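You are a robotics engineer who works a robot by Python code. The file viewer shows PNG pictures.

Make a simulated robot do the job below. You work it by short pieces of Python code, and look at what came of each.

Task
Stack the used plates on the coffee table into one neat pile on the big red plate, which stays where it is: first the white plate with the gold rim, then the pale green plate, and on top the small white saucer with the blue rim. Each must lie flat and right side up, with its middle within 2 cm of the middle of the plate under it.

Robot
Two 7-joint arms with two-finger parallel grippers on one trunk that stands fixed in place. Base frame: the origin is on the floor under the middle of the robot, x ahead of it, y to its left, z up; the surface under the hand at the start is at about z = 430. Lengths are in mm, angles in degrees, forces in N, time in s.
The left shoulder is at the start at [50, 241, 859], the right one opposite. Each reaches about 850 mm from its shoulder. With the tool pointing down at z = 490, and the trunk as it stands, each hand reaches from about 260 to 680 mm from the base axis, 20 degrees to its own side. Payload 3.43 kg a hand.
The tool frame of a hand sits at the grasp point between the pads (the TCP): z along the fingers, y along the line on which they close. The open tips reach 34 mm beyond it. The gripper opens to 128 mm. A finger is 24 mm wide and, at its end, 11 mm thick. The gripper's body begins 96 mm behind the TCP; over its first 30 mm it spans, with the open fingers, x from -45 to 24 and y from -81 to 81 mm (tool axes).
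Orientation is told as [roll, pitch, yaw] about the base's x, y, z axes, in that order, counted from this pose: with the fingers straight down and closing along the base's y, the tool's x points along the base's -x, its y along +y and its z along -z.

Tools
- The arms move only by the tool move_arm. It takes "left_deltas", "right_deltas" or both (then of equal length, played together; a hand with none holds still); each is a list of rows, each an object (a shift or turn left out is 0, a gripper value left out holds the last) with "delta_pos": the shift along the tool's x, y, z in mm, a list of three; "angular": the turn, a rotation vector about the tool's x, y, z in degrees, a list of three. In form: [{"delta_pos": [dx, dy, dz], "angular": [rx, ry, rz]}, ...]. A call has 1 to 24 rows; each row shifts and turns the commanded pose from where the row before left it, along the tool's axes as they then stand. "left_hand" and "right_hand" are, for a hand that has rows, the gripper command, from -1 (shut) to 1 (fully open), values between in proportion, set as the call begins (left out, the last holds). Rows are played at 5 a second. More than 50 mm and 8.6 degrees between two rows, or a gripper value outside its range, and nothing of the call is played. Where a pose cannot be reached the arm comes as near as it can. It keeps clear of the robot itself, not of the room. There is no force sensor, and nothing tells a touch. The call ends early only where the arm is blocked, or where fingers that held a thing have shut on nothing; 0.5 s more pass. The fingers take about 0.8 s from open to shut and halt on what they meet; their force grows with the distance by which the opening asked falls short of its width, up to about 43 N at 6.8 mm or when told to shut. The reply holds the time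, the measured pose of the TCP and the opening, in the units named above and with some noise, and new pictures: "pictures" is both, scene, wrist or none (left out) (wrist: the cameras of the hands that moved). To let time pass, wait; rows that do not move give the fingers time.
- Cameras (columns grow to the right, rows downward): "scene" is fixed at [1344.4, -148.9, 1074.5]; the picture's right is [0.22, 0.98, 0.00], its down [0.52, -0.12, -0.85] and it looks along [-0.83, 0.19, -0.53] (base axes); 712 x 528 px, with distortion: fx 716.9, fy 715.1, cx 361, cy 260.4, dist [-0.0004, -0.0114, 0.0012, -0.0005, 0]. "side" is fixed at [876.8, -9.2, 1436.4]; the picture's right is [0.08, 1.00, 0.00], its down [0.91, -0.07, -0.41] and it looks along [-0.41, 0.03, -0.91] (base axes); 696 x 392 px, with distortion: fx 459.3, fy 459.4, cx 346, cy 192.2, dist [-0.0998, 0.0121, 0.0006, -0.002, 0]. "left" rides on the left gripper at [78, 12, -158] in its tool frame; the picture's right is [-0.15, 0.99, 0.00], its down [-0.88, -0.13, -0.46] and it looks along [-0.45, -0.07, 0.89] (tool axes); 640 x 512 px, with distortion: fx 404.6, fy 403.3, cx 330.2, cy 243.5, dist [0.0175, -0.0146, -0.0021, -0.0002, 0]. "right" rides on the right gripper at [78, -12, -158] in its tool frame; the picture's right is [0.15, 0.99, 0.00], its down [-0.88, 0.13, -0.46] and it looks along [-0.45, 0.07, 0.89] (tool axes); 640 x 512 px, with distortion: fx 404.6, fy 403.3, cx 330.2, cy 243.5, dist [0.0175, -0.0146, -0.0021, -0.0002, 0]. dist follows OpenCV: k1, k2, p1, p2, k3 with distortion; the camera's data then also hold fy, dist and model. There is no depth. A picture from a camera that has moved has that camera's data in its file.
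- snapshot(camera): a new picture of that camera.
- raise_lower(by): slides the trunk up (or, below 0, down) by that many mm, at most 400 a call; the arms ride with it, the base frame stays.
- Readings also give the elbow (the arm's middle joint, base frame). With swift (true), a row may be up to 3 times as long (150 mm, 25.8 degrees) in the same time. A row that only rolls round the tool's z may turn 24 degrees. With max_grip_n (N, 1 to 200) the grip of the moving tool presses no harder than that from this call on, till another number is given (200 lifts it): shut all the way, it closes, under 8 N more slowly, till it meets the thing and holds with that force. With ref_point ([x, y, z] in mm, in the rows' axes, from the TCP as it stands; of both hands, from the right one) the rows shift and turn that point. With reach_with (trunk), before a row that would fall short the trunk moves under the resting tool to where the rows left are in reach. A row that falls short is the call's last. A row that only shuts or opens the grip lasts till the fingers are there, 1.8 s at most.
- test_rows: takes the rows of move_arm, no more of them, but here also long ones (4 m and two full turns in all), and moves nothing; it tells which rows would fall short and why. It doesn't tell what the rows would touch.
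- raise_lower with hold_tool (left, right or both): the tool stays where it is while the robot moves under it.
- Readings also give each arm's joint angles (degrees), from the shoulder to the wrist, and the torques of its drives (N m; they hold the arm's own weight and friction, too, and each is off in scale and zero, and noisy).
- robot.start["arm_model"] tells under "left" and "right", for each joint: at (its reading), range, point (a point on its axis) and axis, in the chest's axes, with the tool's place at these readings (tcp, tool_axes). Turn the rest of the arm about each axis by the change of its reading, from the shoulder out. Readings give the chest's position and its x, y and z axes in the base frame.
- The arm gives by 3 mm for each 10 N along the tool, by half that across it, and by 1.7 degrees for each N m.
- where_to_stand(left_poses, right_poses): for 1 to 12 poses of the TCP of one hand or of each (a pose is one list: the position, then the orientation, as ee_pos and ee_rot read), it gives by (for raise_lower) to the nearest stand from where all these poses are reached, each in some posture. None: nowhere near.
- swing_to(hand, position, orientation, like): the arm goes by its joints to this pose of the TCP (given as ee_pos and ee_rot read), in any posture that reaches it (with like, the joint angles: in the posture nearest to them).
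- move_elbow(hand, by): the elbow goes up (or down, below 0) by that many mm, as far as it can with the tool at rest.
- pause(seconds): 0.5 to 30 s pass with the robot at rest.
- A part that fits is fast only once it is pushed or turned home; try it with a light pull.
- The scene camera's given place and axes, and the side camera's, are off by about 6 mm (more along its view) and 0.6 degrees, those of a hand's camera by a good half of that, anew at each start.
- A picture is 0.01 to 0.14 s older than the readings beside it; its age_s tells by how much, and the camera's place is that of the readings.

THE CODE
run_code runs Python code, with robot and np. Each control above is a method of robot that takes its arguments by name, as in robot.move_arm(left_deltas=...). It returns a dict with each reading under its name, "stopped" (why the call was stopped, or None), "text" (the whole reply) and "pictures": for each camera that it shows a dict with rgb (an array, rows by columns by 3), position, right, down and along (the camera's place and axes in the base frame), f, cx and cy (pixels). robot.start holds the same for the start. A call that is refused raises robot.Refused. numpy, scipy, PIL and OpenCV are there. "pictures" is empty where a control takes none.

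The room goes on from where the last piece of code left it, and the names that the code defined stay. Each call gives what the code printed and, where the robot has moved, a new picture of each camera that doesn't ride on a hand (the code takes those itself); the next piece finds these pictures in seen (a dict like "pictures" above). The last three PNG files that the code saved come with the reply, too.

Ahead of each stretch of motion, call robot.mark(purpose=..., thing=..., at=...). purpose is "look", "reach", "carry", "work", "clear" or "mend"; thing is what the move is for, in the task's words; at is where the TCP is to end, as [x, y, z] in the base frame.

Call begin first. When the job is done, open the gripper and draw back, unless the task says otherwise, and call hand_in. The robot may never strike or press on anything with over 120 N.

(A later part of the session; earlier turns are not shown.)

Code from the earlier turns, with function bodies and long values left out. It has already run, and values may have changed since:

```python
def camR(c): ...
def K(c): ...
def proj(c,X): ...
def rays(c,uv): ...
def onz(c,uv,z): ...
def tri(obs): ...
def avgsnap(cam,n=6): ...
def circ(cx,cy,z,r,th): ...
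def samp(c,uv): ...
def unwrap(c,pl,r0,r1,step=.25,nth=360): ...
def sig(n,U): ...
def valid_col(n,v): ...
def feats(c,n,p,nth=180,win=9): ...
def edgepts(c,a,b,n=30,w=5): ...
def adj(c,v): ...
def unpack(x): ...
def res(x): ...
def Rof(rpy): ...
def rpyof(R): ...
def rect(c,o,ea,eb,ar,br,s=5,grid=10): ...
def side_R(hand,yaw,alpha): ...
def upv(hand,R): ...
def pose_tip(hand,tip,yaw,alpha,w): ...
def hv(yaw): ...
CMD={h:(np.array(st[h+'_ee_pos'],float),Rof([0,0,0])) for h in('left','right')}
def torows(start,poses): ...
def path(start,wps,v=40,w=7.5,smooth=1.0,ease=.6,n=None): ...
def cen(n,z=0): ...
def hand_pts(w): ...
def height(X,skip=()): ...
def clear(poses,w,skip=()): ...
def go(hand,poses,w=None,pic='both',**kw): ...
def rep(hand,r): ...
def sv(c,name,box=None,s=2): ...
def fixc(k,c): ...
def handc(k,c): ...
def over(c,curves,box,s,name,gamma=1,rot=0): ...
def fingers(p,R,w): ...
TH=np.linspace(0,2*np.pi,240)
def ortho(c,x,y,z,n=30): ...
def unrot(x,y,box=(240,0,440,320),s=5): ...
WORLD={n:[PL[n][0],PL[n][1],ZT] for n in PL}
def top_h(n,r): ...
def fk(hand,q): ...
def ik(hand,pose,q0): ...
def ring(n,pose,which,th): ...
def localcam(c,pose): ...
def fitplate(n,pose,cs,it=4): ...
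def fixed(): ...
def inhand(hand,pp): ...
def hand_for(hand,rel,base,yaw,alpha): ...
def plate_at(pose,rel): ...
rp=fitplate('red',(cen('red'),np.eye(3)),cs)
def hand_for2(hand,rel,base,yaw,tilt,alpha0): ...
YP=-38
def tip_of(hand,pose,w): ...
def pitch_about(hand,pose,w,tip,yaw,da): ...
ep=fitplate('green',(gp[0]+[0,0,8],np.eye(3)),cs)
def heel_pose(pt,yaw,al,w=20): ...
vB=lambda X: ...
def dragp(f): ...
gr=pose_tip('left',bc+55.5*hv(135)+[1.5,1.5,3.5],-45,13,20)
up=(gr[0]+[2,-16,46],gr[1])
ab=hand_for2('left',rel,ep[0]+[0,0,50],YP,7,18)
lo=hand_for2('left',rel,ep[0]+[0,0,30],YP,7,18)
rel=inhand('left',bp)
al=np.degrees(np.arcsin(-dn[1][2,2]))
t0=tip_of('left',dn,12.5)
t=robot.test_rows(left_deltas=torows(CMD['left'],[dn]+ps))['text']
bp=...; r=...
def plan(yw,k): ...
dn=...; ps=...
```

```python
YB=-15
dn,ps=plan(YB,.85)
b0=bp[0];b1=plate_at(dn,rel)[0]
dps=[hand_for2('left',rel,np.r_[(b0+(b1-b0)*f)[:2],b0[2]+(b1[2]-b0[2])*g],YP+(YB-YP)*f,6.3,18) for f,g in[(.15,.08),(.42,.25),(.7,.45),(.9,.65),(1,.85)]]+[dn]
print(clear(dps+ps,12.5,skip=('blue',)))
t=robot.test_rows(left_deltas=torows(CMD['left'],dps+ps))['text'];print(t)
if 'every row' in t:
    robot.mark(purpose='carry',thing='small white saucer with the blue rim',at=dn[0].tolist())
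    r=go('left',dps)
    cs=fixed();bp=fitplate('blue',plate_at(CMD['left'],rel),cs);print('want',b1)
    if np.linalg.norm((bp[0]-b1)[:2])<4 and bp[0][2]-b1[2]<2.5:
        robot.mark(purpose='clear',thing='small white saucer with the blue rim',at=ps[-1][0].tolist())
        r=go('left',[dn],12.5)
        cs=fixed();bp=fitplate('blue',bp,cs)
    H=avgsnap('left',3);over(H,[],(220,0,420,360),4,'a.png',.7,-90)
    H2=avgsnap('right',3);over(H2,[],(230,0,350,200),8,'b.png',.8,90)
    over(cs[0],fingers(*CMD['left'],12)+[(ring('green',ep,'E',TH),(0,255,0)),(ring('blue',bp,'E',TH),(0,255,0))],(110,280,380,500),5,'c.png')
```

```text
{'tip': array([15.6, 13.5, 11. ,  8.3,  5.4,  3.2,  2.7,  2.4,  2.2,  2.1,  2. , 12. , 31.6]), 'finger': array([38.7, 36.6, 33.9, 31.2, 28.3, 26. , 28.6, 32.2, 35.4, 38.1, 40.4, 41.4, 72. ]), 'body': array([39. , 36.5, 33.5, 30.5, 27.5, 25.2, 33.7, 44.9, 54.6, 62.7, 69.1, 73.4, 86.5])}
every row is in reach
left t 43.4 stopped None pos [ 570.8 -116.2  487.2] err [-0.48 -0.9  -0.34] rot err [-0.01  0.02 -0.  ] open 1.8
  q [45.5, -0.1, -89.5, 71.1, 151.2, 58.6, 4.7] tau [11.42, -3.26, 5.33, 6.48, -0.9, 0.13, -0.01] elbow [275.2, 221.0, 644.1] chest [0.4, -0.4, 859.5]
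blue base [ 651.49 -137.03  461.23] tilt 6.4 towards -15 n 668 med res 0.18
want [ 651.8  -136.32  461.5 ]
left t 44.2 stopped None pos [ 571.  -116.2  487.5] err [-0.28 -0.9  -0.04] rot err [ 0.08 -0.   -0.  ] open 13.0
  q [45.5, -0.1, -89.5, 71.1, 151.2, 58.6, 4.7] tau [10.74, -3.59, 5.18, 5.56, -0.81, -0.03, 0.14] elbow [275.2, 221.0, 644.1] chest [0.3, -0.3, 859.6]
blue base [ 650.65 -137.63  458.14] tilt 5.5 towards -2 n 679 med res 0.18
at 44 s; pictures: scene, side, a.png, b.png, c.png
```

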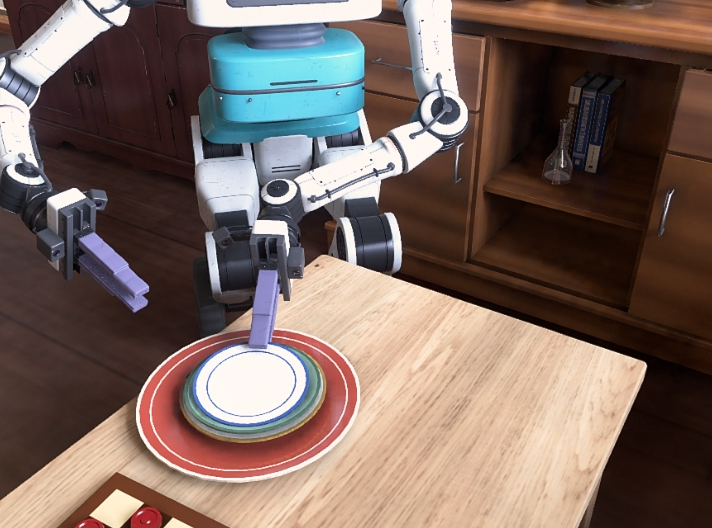

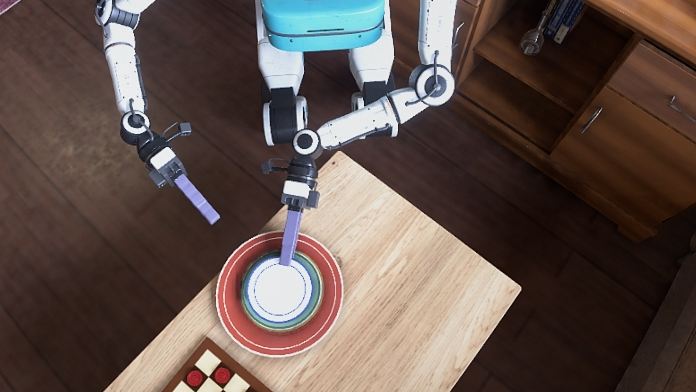

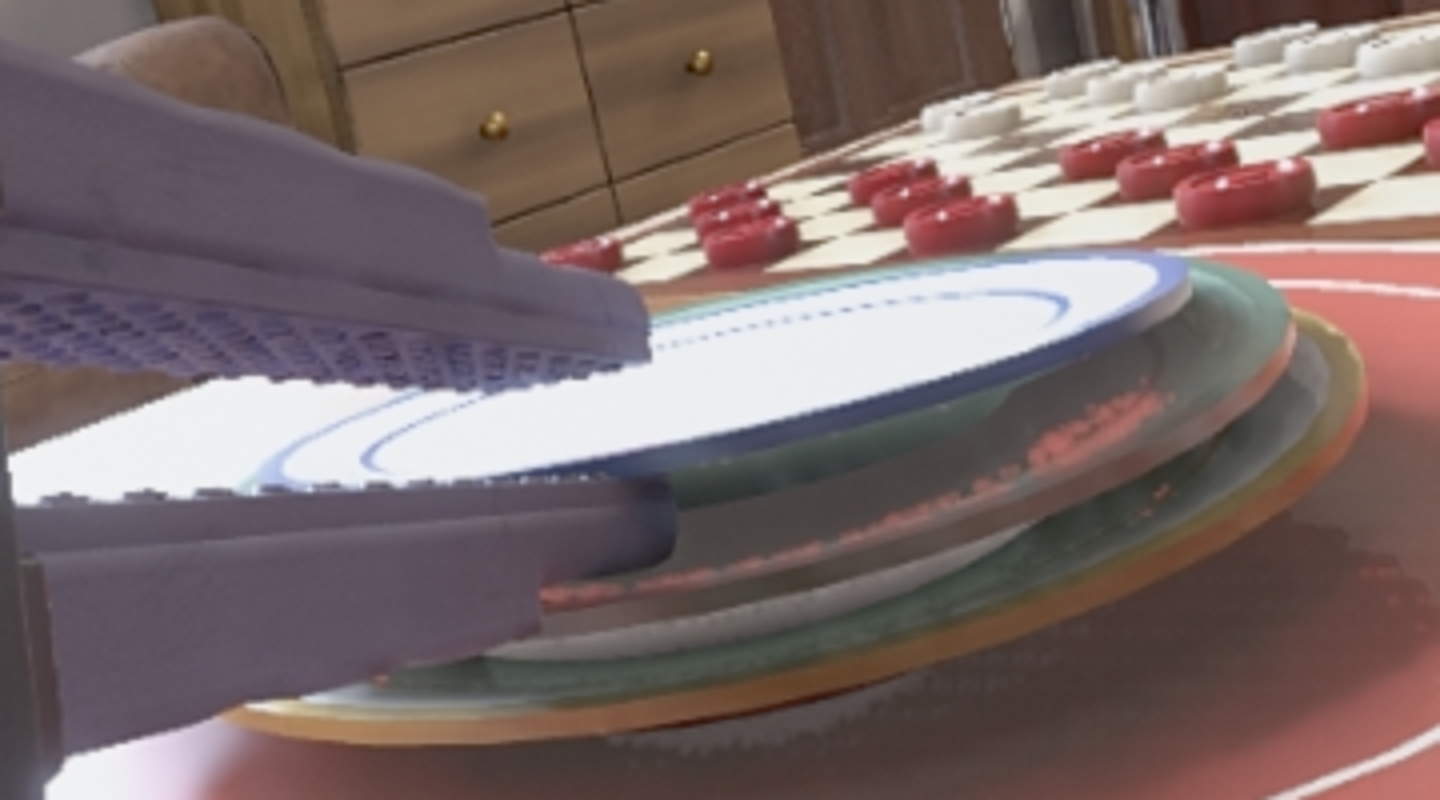

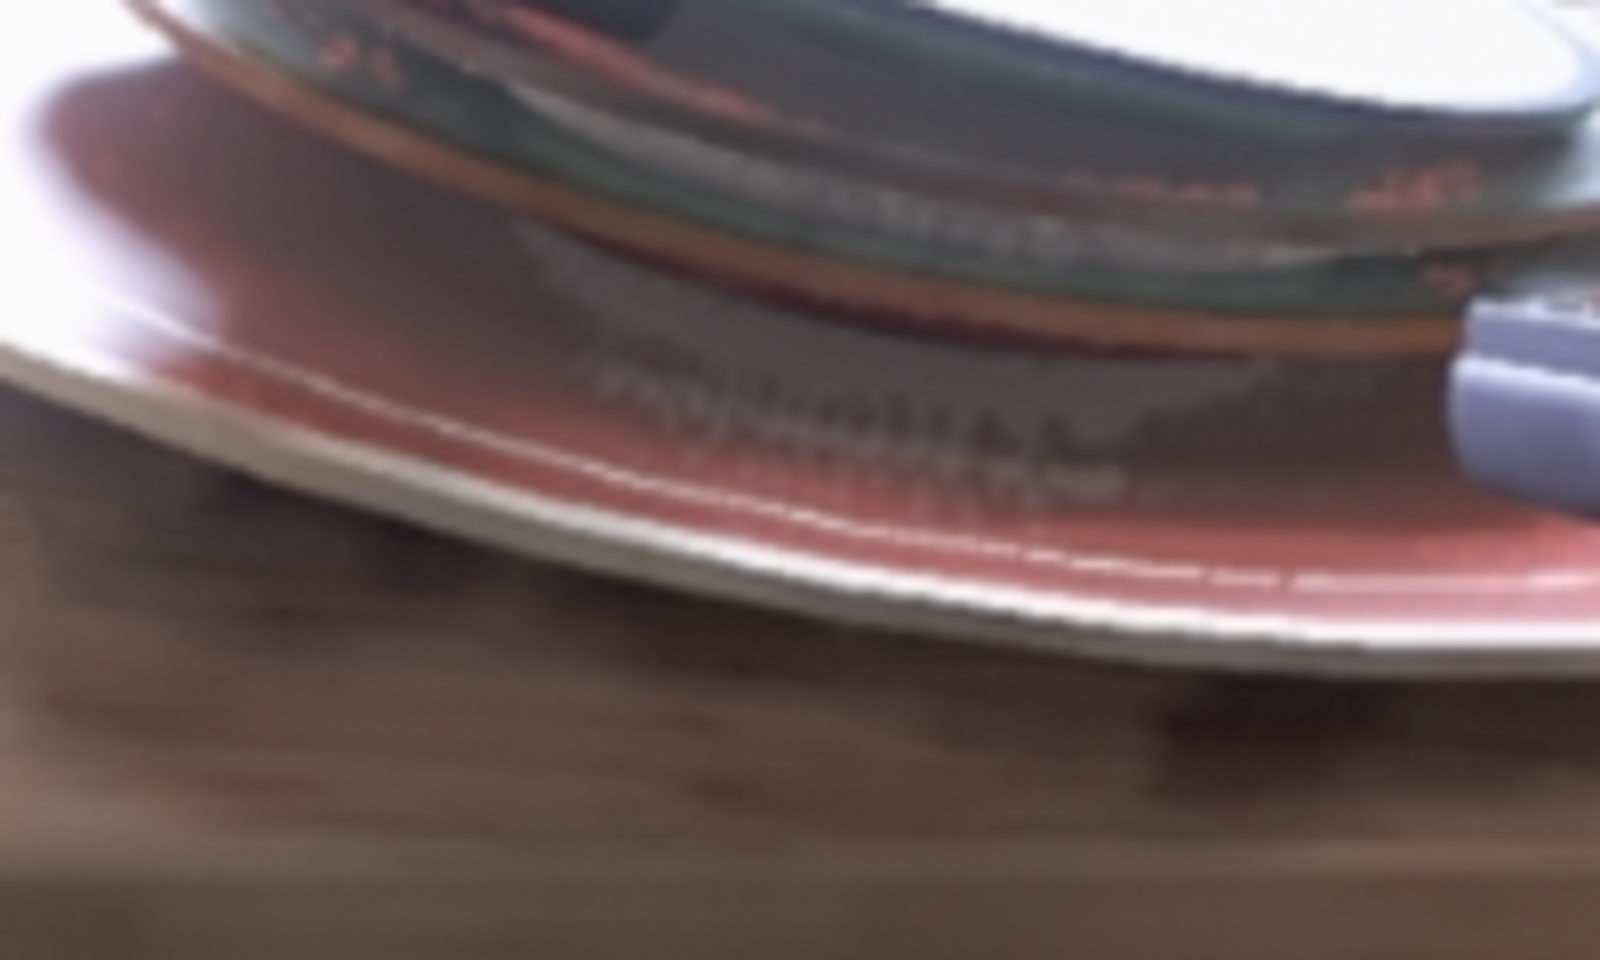

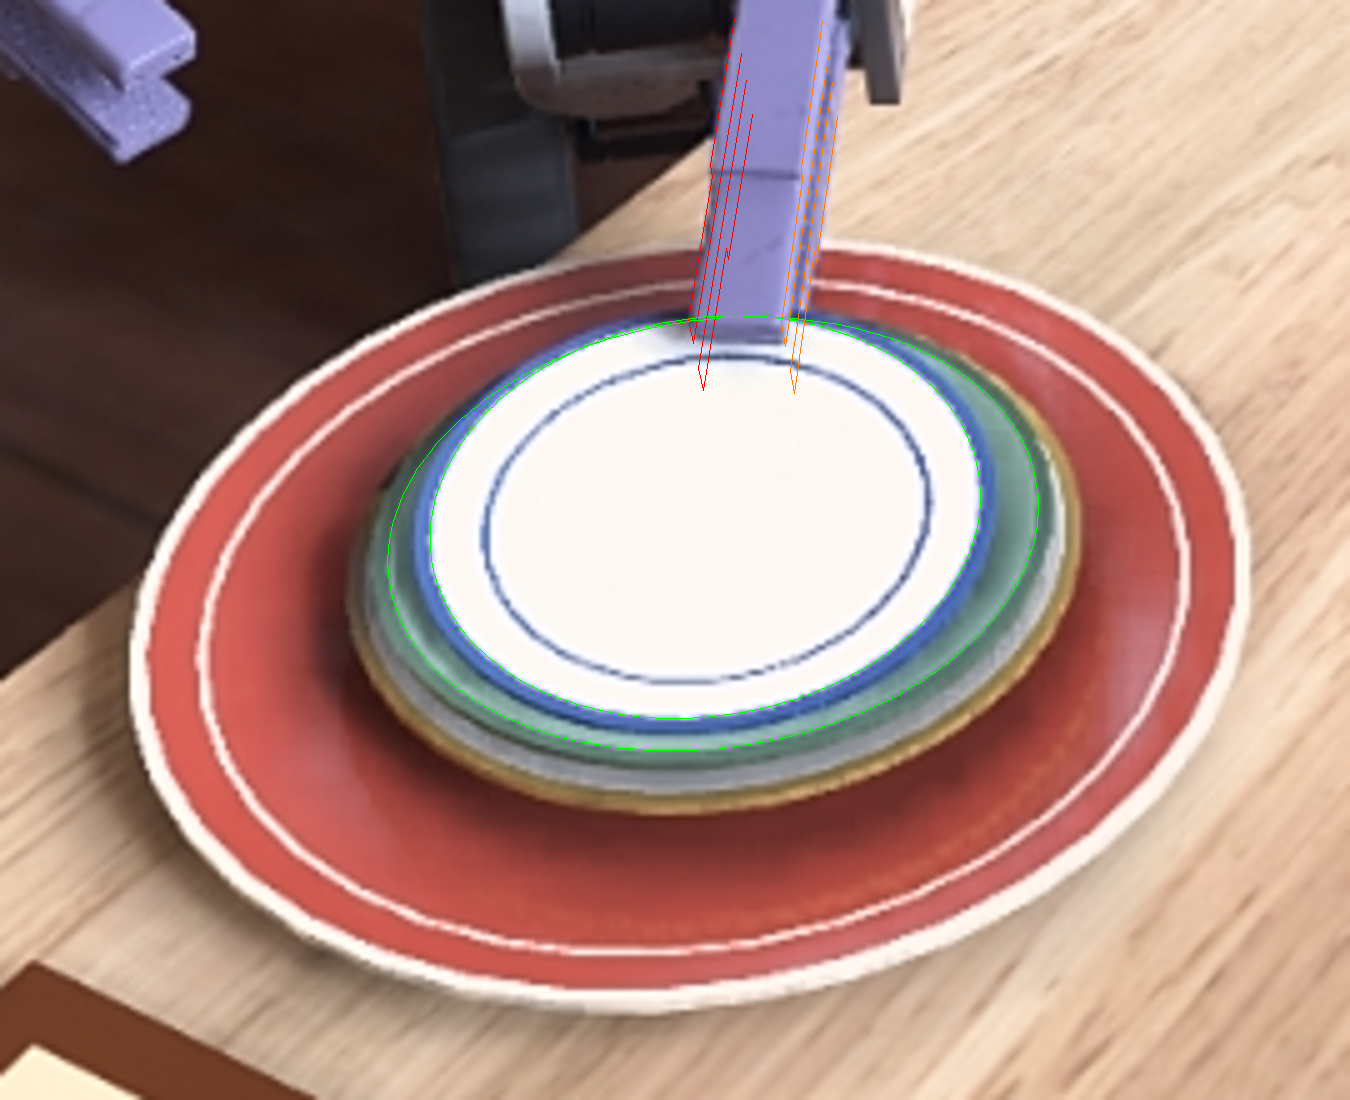

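```python
t=robot.test_rows(left_deltas=torows(CMD['left'],ps[:6]))['text'];print(t)
if 'every row' in t:
    robot.mark(purpose='clear',thing='small white saucer with the blue rim',at=ps[5][0].tolist())
    r=go('left',ps[:6])
    cs=fixed();bp=fitplate('blue',(ep[0]+[-3,0,9],np.eye(3)),cs)
    H=avgsnap('left',3);over(H,[],(220,0,420,360),4,'a.png',.7,-90)
    H2=avgsnap('right',3);over(H2,[],(200,0,440,360),4,'b.png',1,90)
    over(cs[0],[(ring('green',ep,'E',TH),(0,255,0)),(ring('blue',bp,'E',TH),(0,255,0))],(110,280,380,500),5,'c.png')
```

```text
every row is in reach
left t 46.0 stopped None pos [ 545.5 -107.5  503.1] err [-1.49  1.29 -0.19] rot err [-0.13  0.21 -0.15] open 12.9
  q [31.5, -3.0, -61.9, 83.1, 164.0, 64.2, -34.5] tau [10.23, -3.91, 2.49, 8.0, -0.56, -0.55, 0.08] elbow [218.8, 205.2, 602.5] chest [0.3, -0.3, 859.8]
blue base [ 645.67 -136.42  453.72] tilt 0.1 towards 35 n 720 med res 0.20
at 46 s; pictures: scene, side, a.png, b.png, c.png
```

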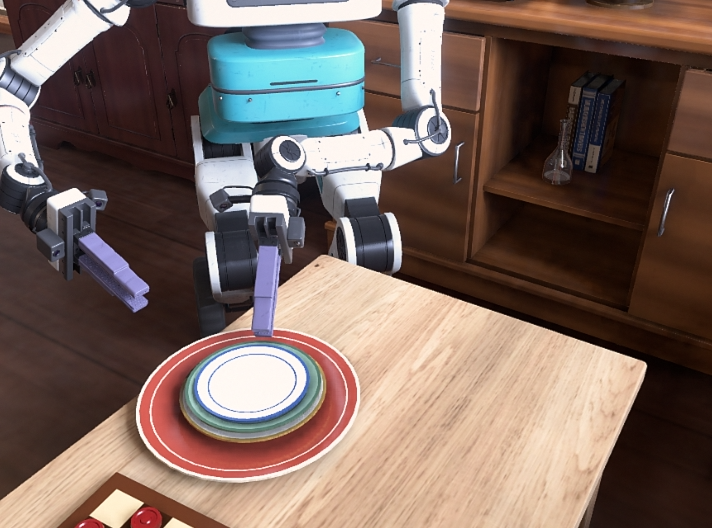

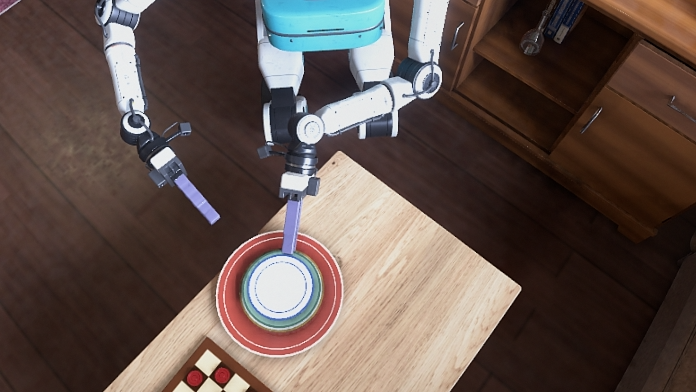

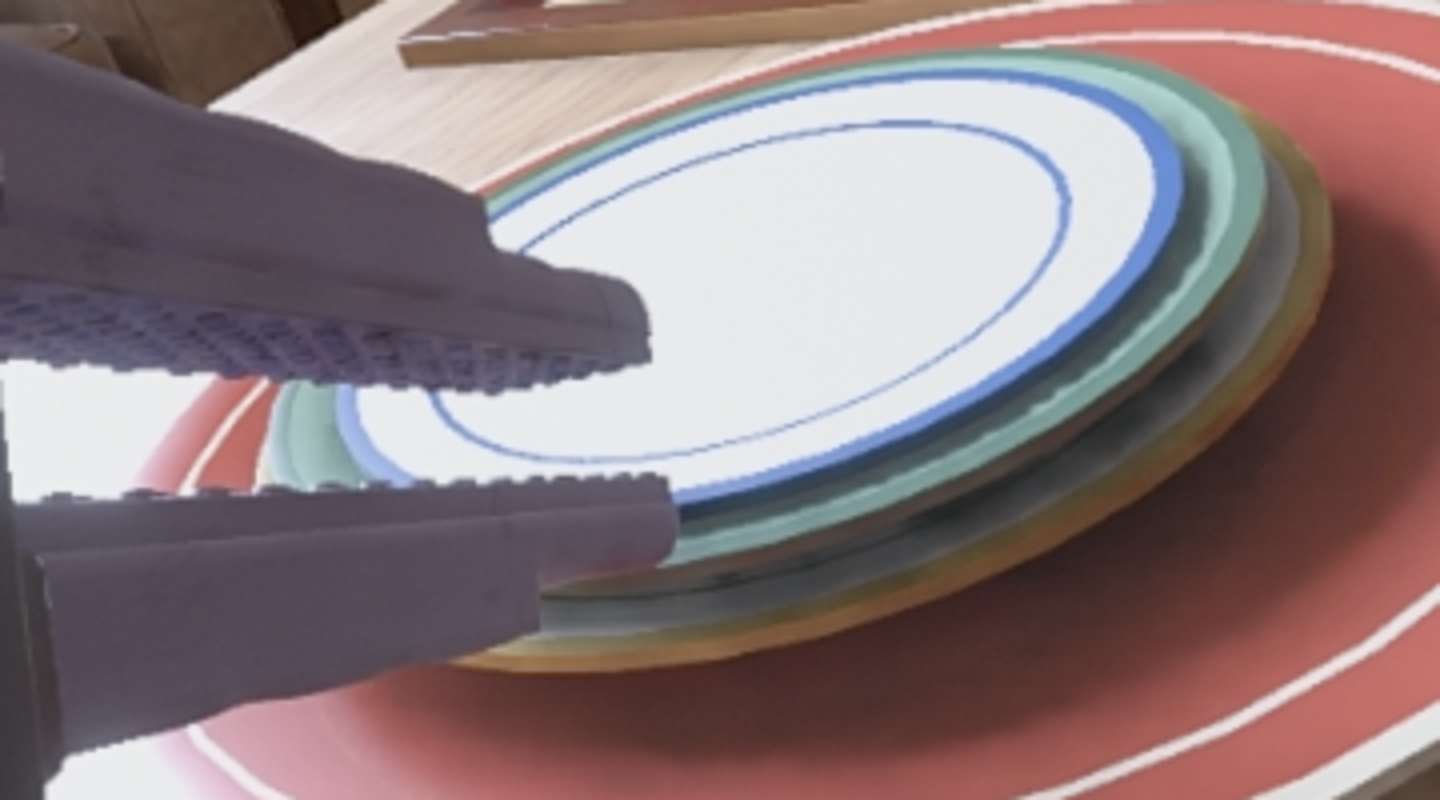

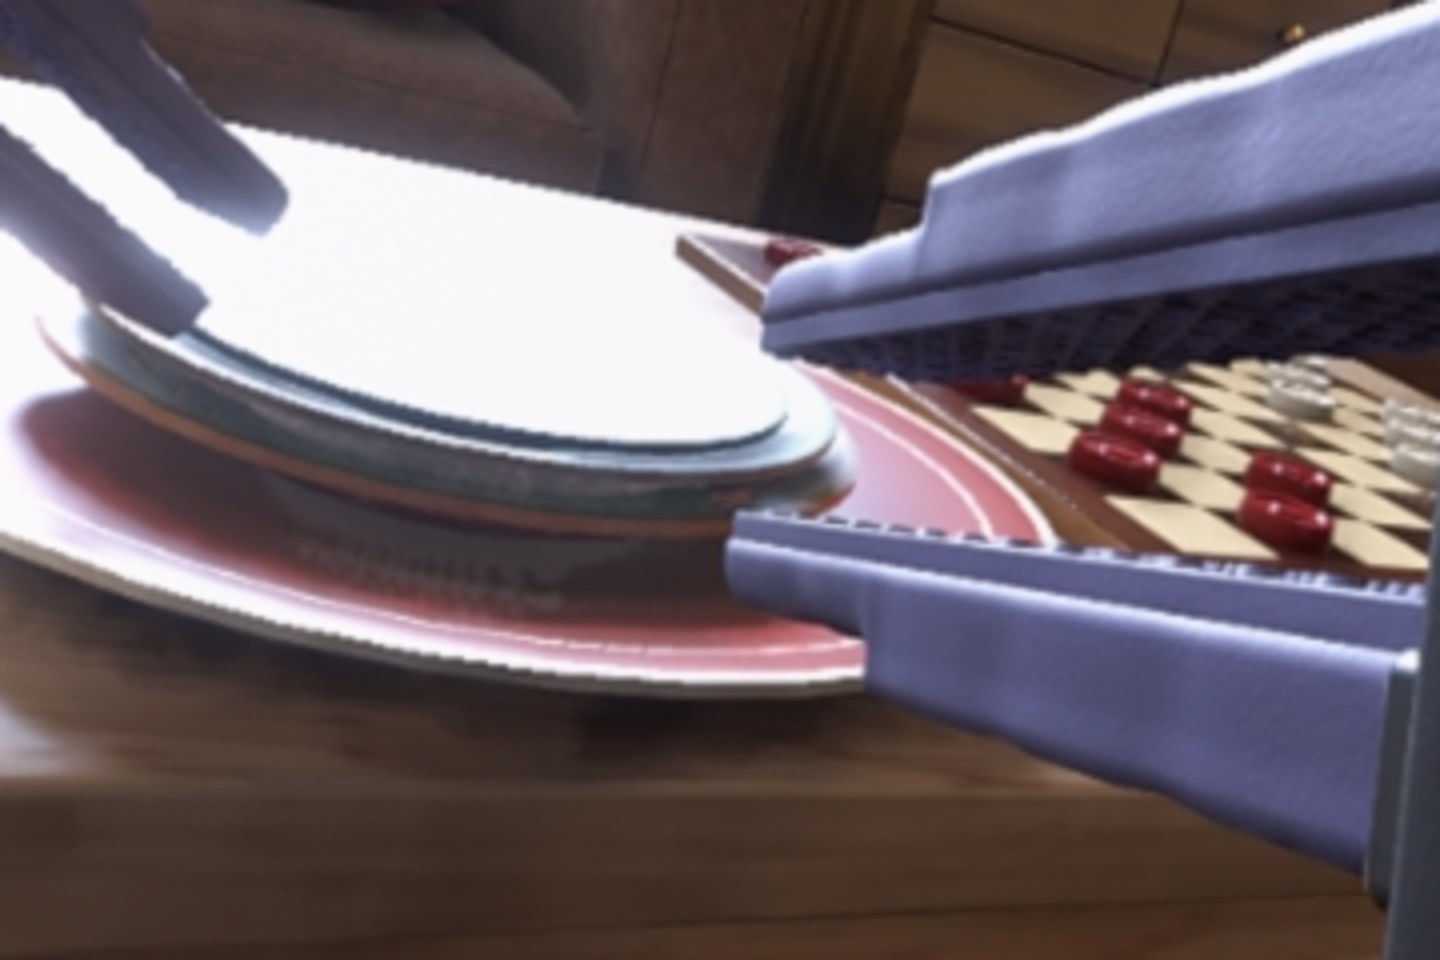

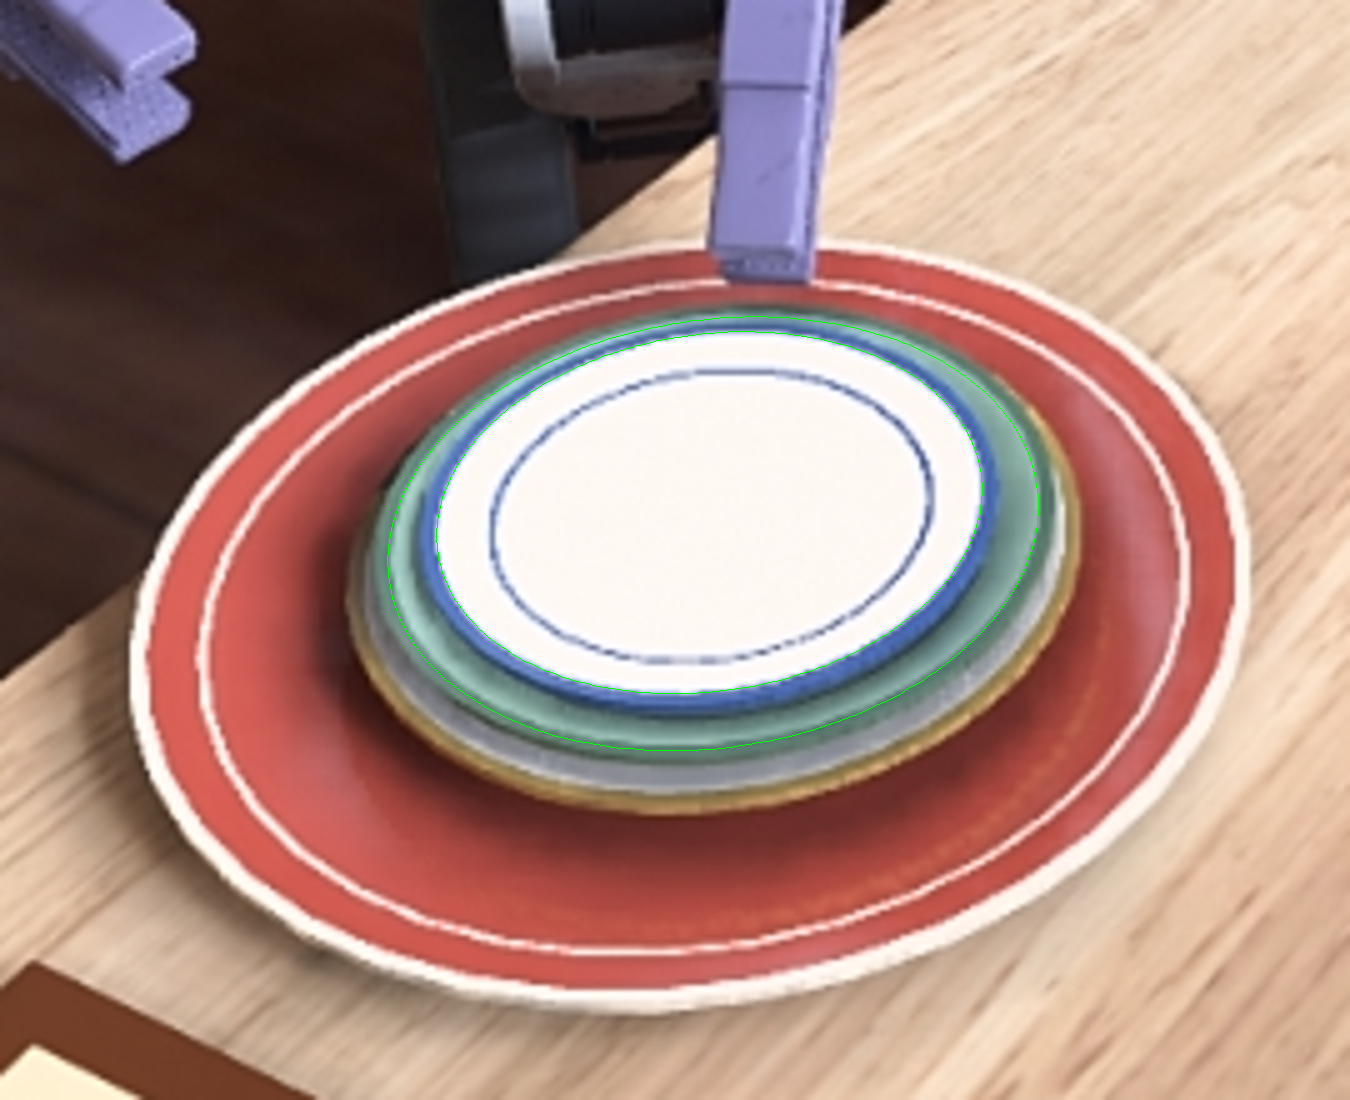

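```python
WORLD['blue']=list(bp[0])
p0,R_=CMD['left']
m=(p0+[-28,22,55],side_R('left',-13,30));e_=(p0+[-45,105,120],side_R('left',-8,27))
p1=path(CMD['left'],[m],n=3);p2=path(m,[e_],n=5)
print(clear(p1,13),clear([m]+p2,128))
t=robot.test_rows(left_deltas=torows(CMD['left'],p1+p2))['text'];print(t)
if 'every row' in t and min(v.min() for v in clear([m]+p2,128).values())>10:
    robot.mark(purpose='clear',thing='small white saucer with the blue rim',at=e_[0].tolist())
    r=go('left',p1,pic='none')
    r=go('left',p2,128,right_deltas=[{} for _ in p2],right_hand=1)
    cs=fixed();bp=fitplate('blue',bp,cs);rp=fitplate('red',rp,cs)
    gp2=(np.array([648.3,-137,437.9]),np.eye(3))
    cv=[(ring(n,q,'E',TH),(0,0,0)) for n,q in(('red',rp),('gold',gp2),('green',ep),('blue',bp))]
    over(cs[1],cv,(205,220,355,365),7,'a.png');over(cs[0],[],(110,280,380,500),5,'c.png')
```

```text
{'tip': array([44.6, 67.4, 78.7]), 'finger': array([ 77. , 101.3, 113.4]), 'body': array([ 88. , 108.7, 119.1])} {'tip': array([ 46.3,  55.8,  72.9,  92. , 105.3, 111. ]), 'finger': array([ 63.6,  72.8,  89.3, 107.7, 120.6, 126.1]), 'body': array([119.1, 127.8, 143.4, 160.7, 172.9, 178.1])}
every row is in reach
left t 47.2 stopped None pos [518.4 -85.  558.2] err [-0.59  1.79 -0.09] rot err [ 0.   0.  -0.1] open 12.9
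  q [23.6, -2.4, -57.1, 98.1, 155.4, 70.8, -41.6] tau [8.82, -4.1, 1.79, 7.86, -0.55, -0.74, 0.09] elbow [186.0, 213.6, 577.8] chest [0.3, -0.3, 859.3]
left t 48.8 stopped None pos [501.6  -3.5 622.9] err [-0.39  0.29 -0.39] rot err [0.32 0.16 0.  ] open 127.4
  q [23.2, 6.4, -53.9, 117.5, 157.1, 82.4, -44.4] tau [8.69, -2.83, 2.18, 6.73, -0.55, -0.77, 0.09] elbow [181.9, 257.5, 578.8] chest [-0.0, 1.3, 859.5]
blue base [ 645.67 -136.41  453.73] tilt 0.1 towards 34 n 714 med res 0.21
red base [ 650.62 -141.07  430.  ] tilt 0.0 towards 88 n 720 med res 0.17
at 49 s; pictures: scene, side, a.png, c.png
```

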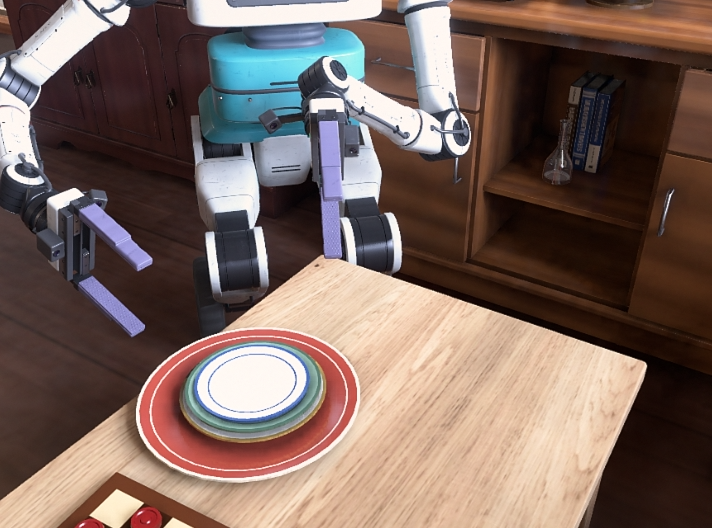

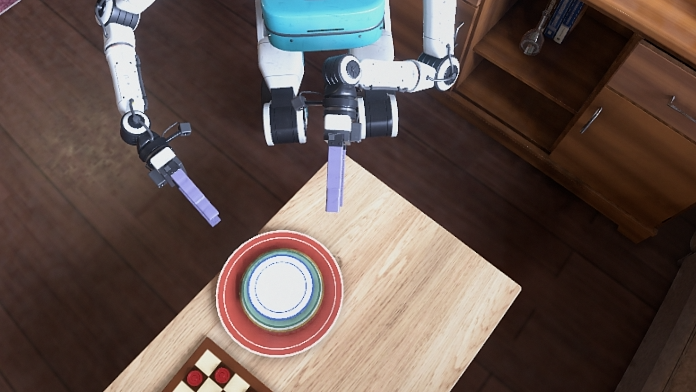

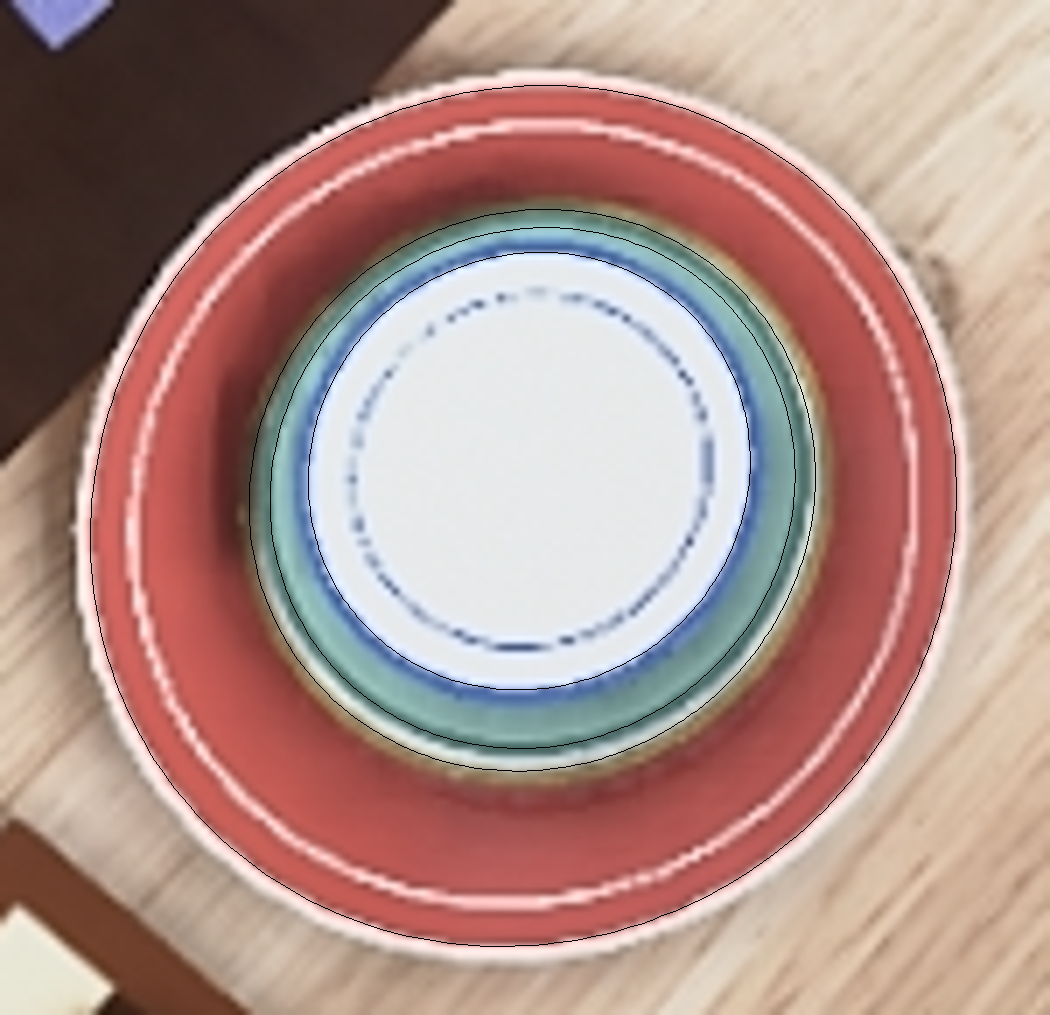

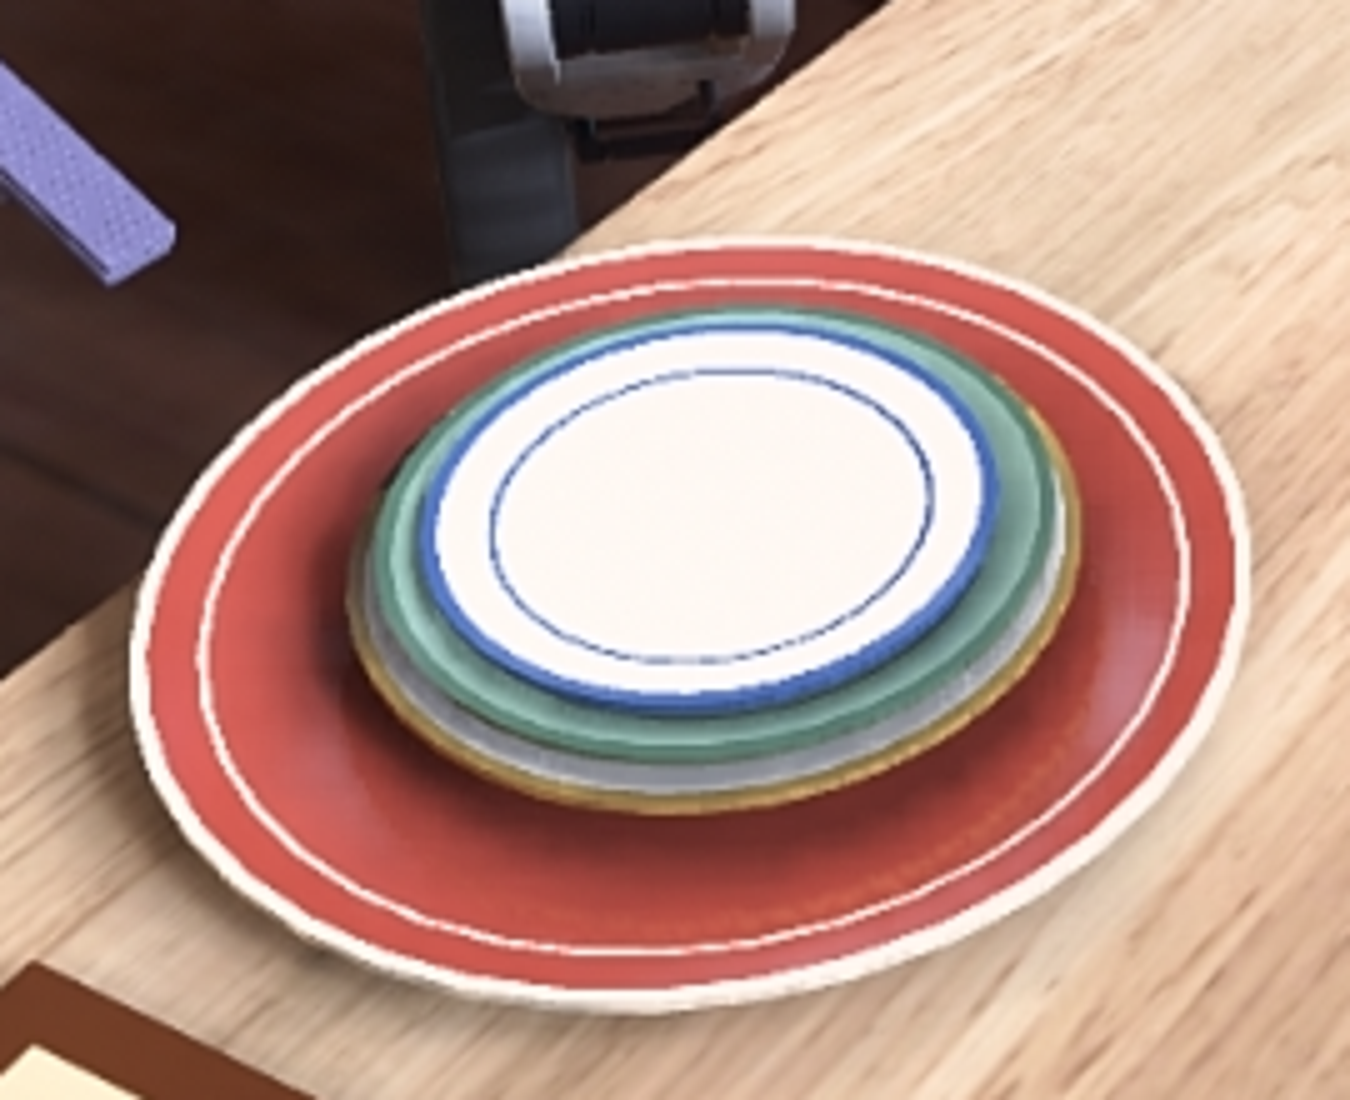

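Request:
hand_in()

```text
Handed in.
```

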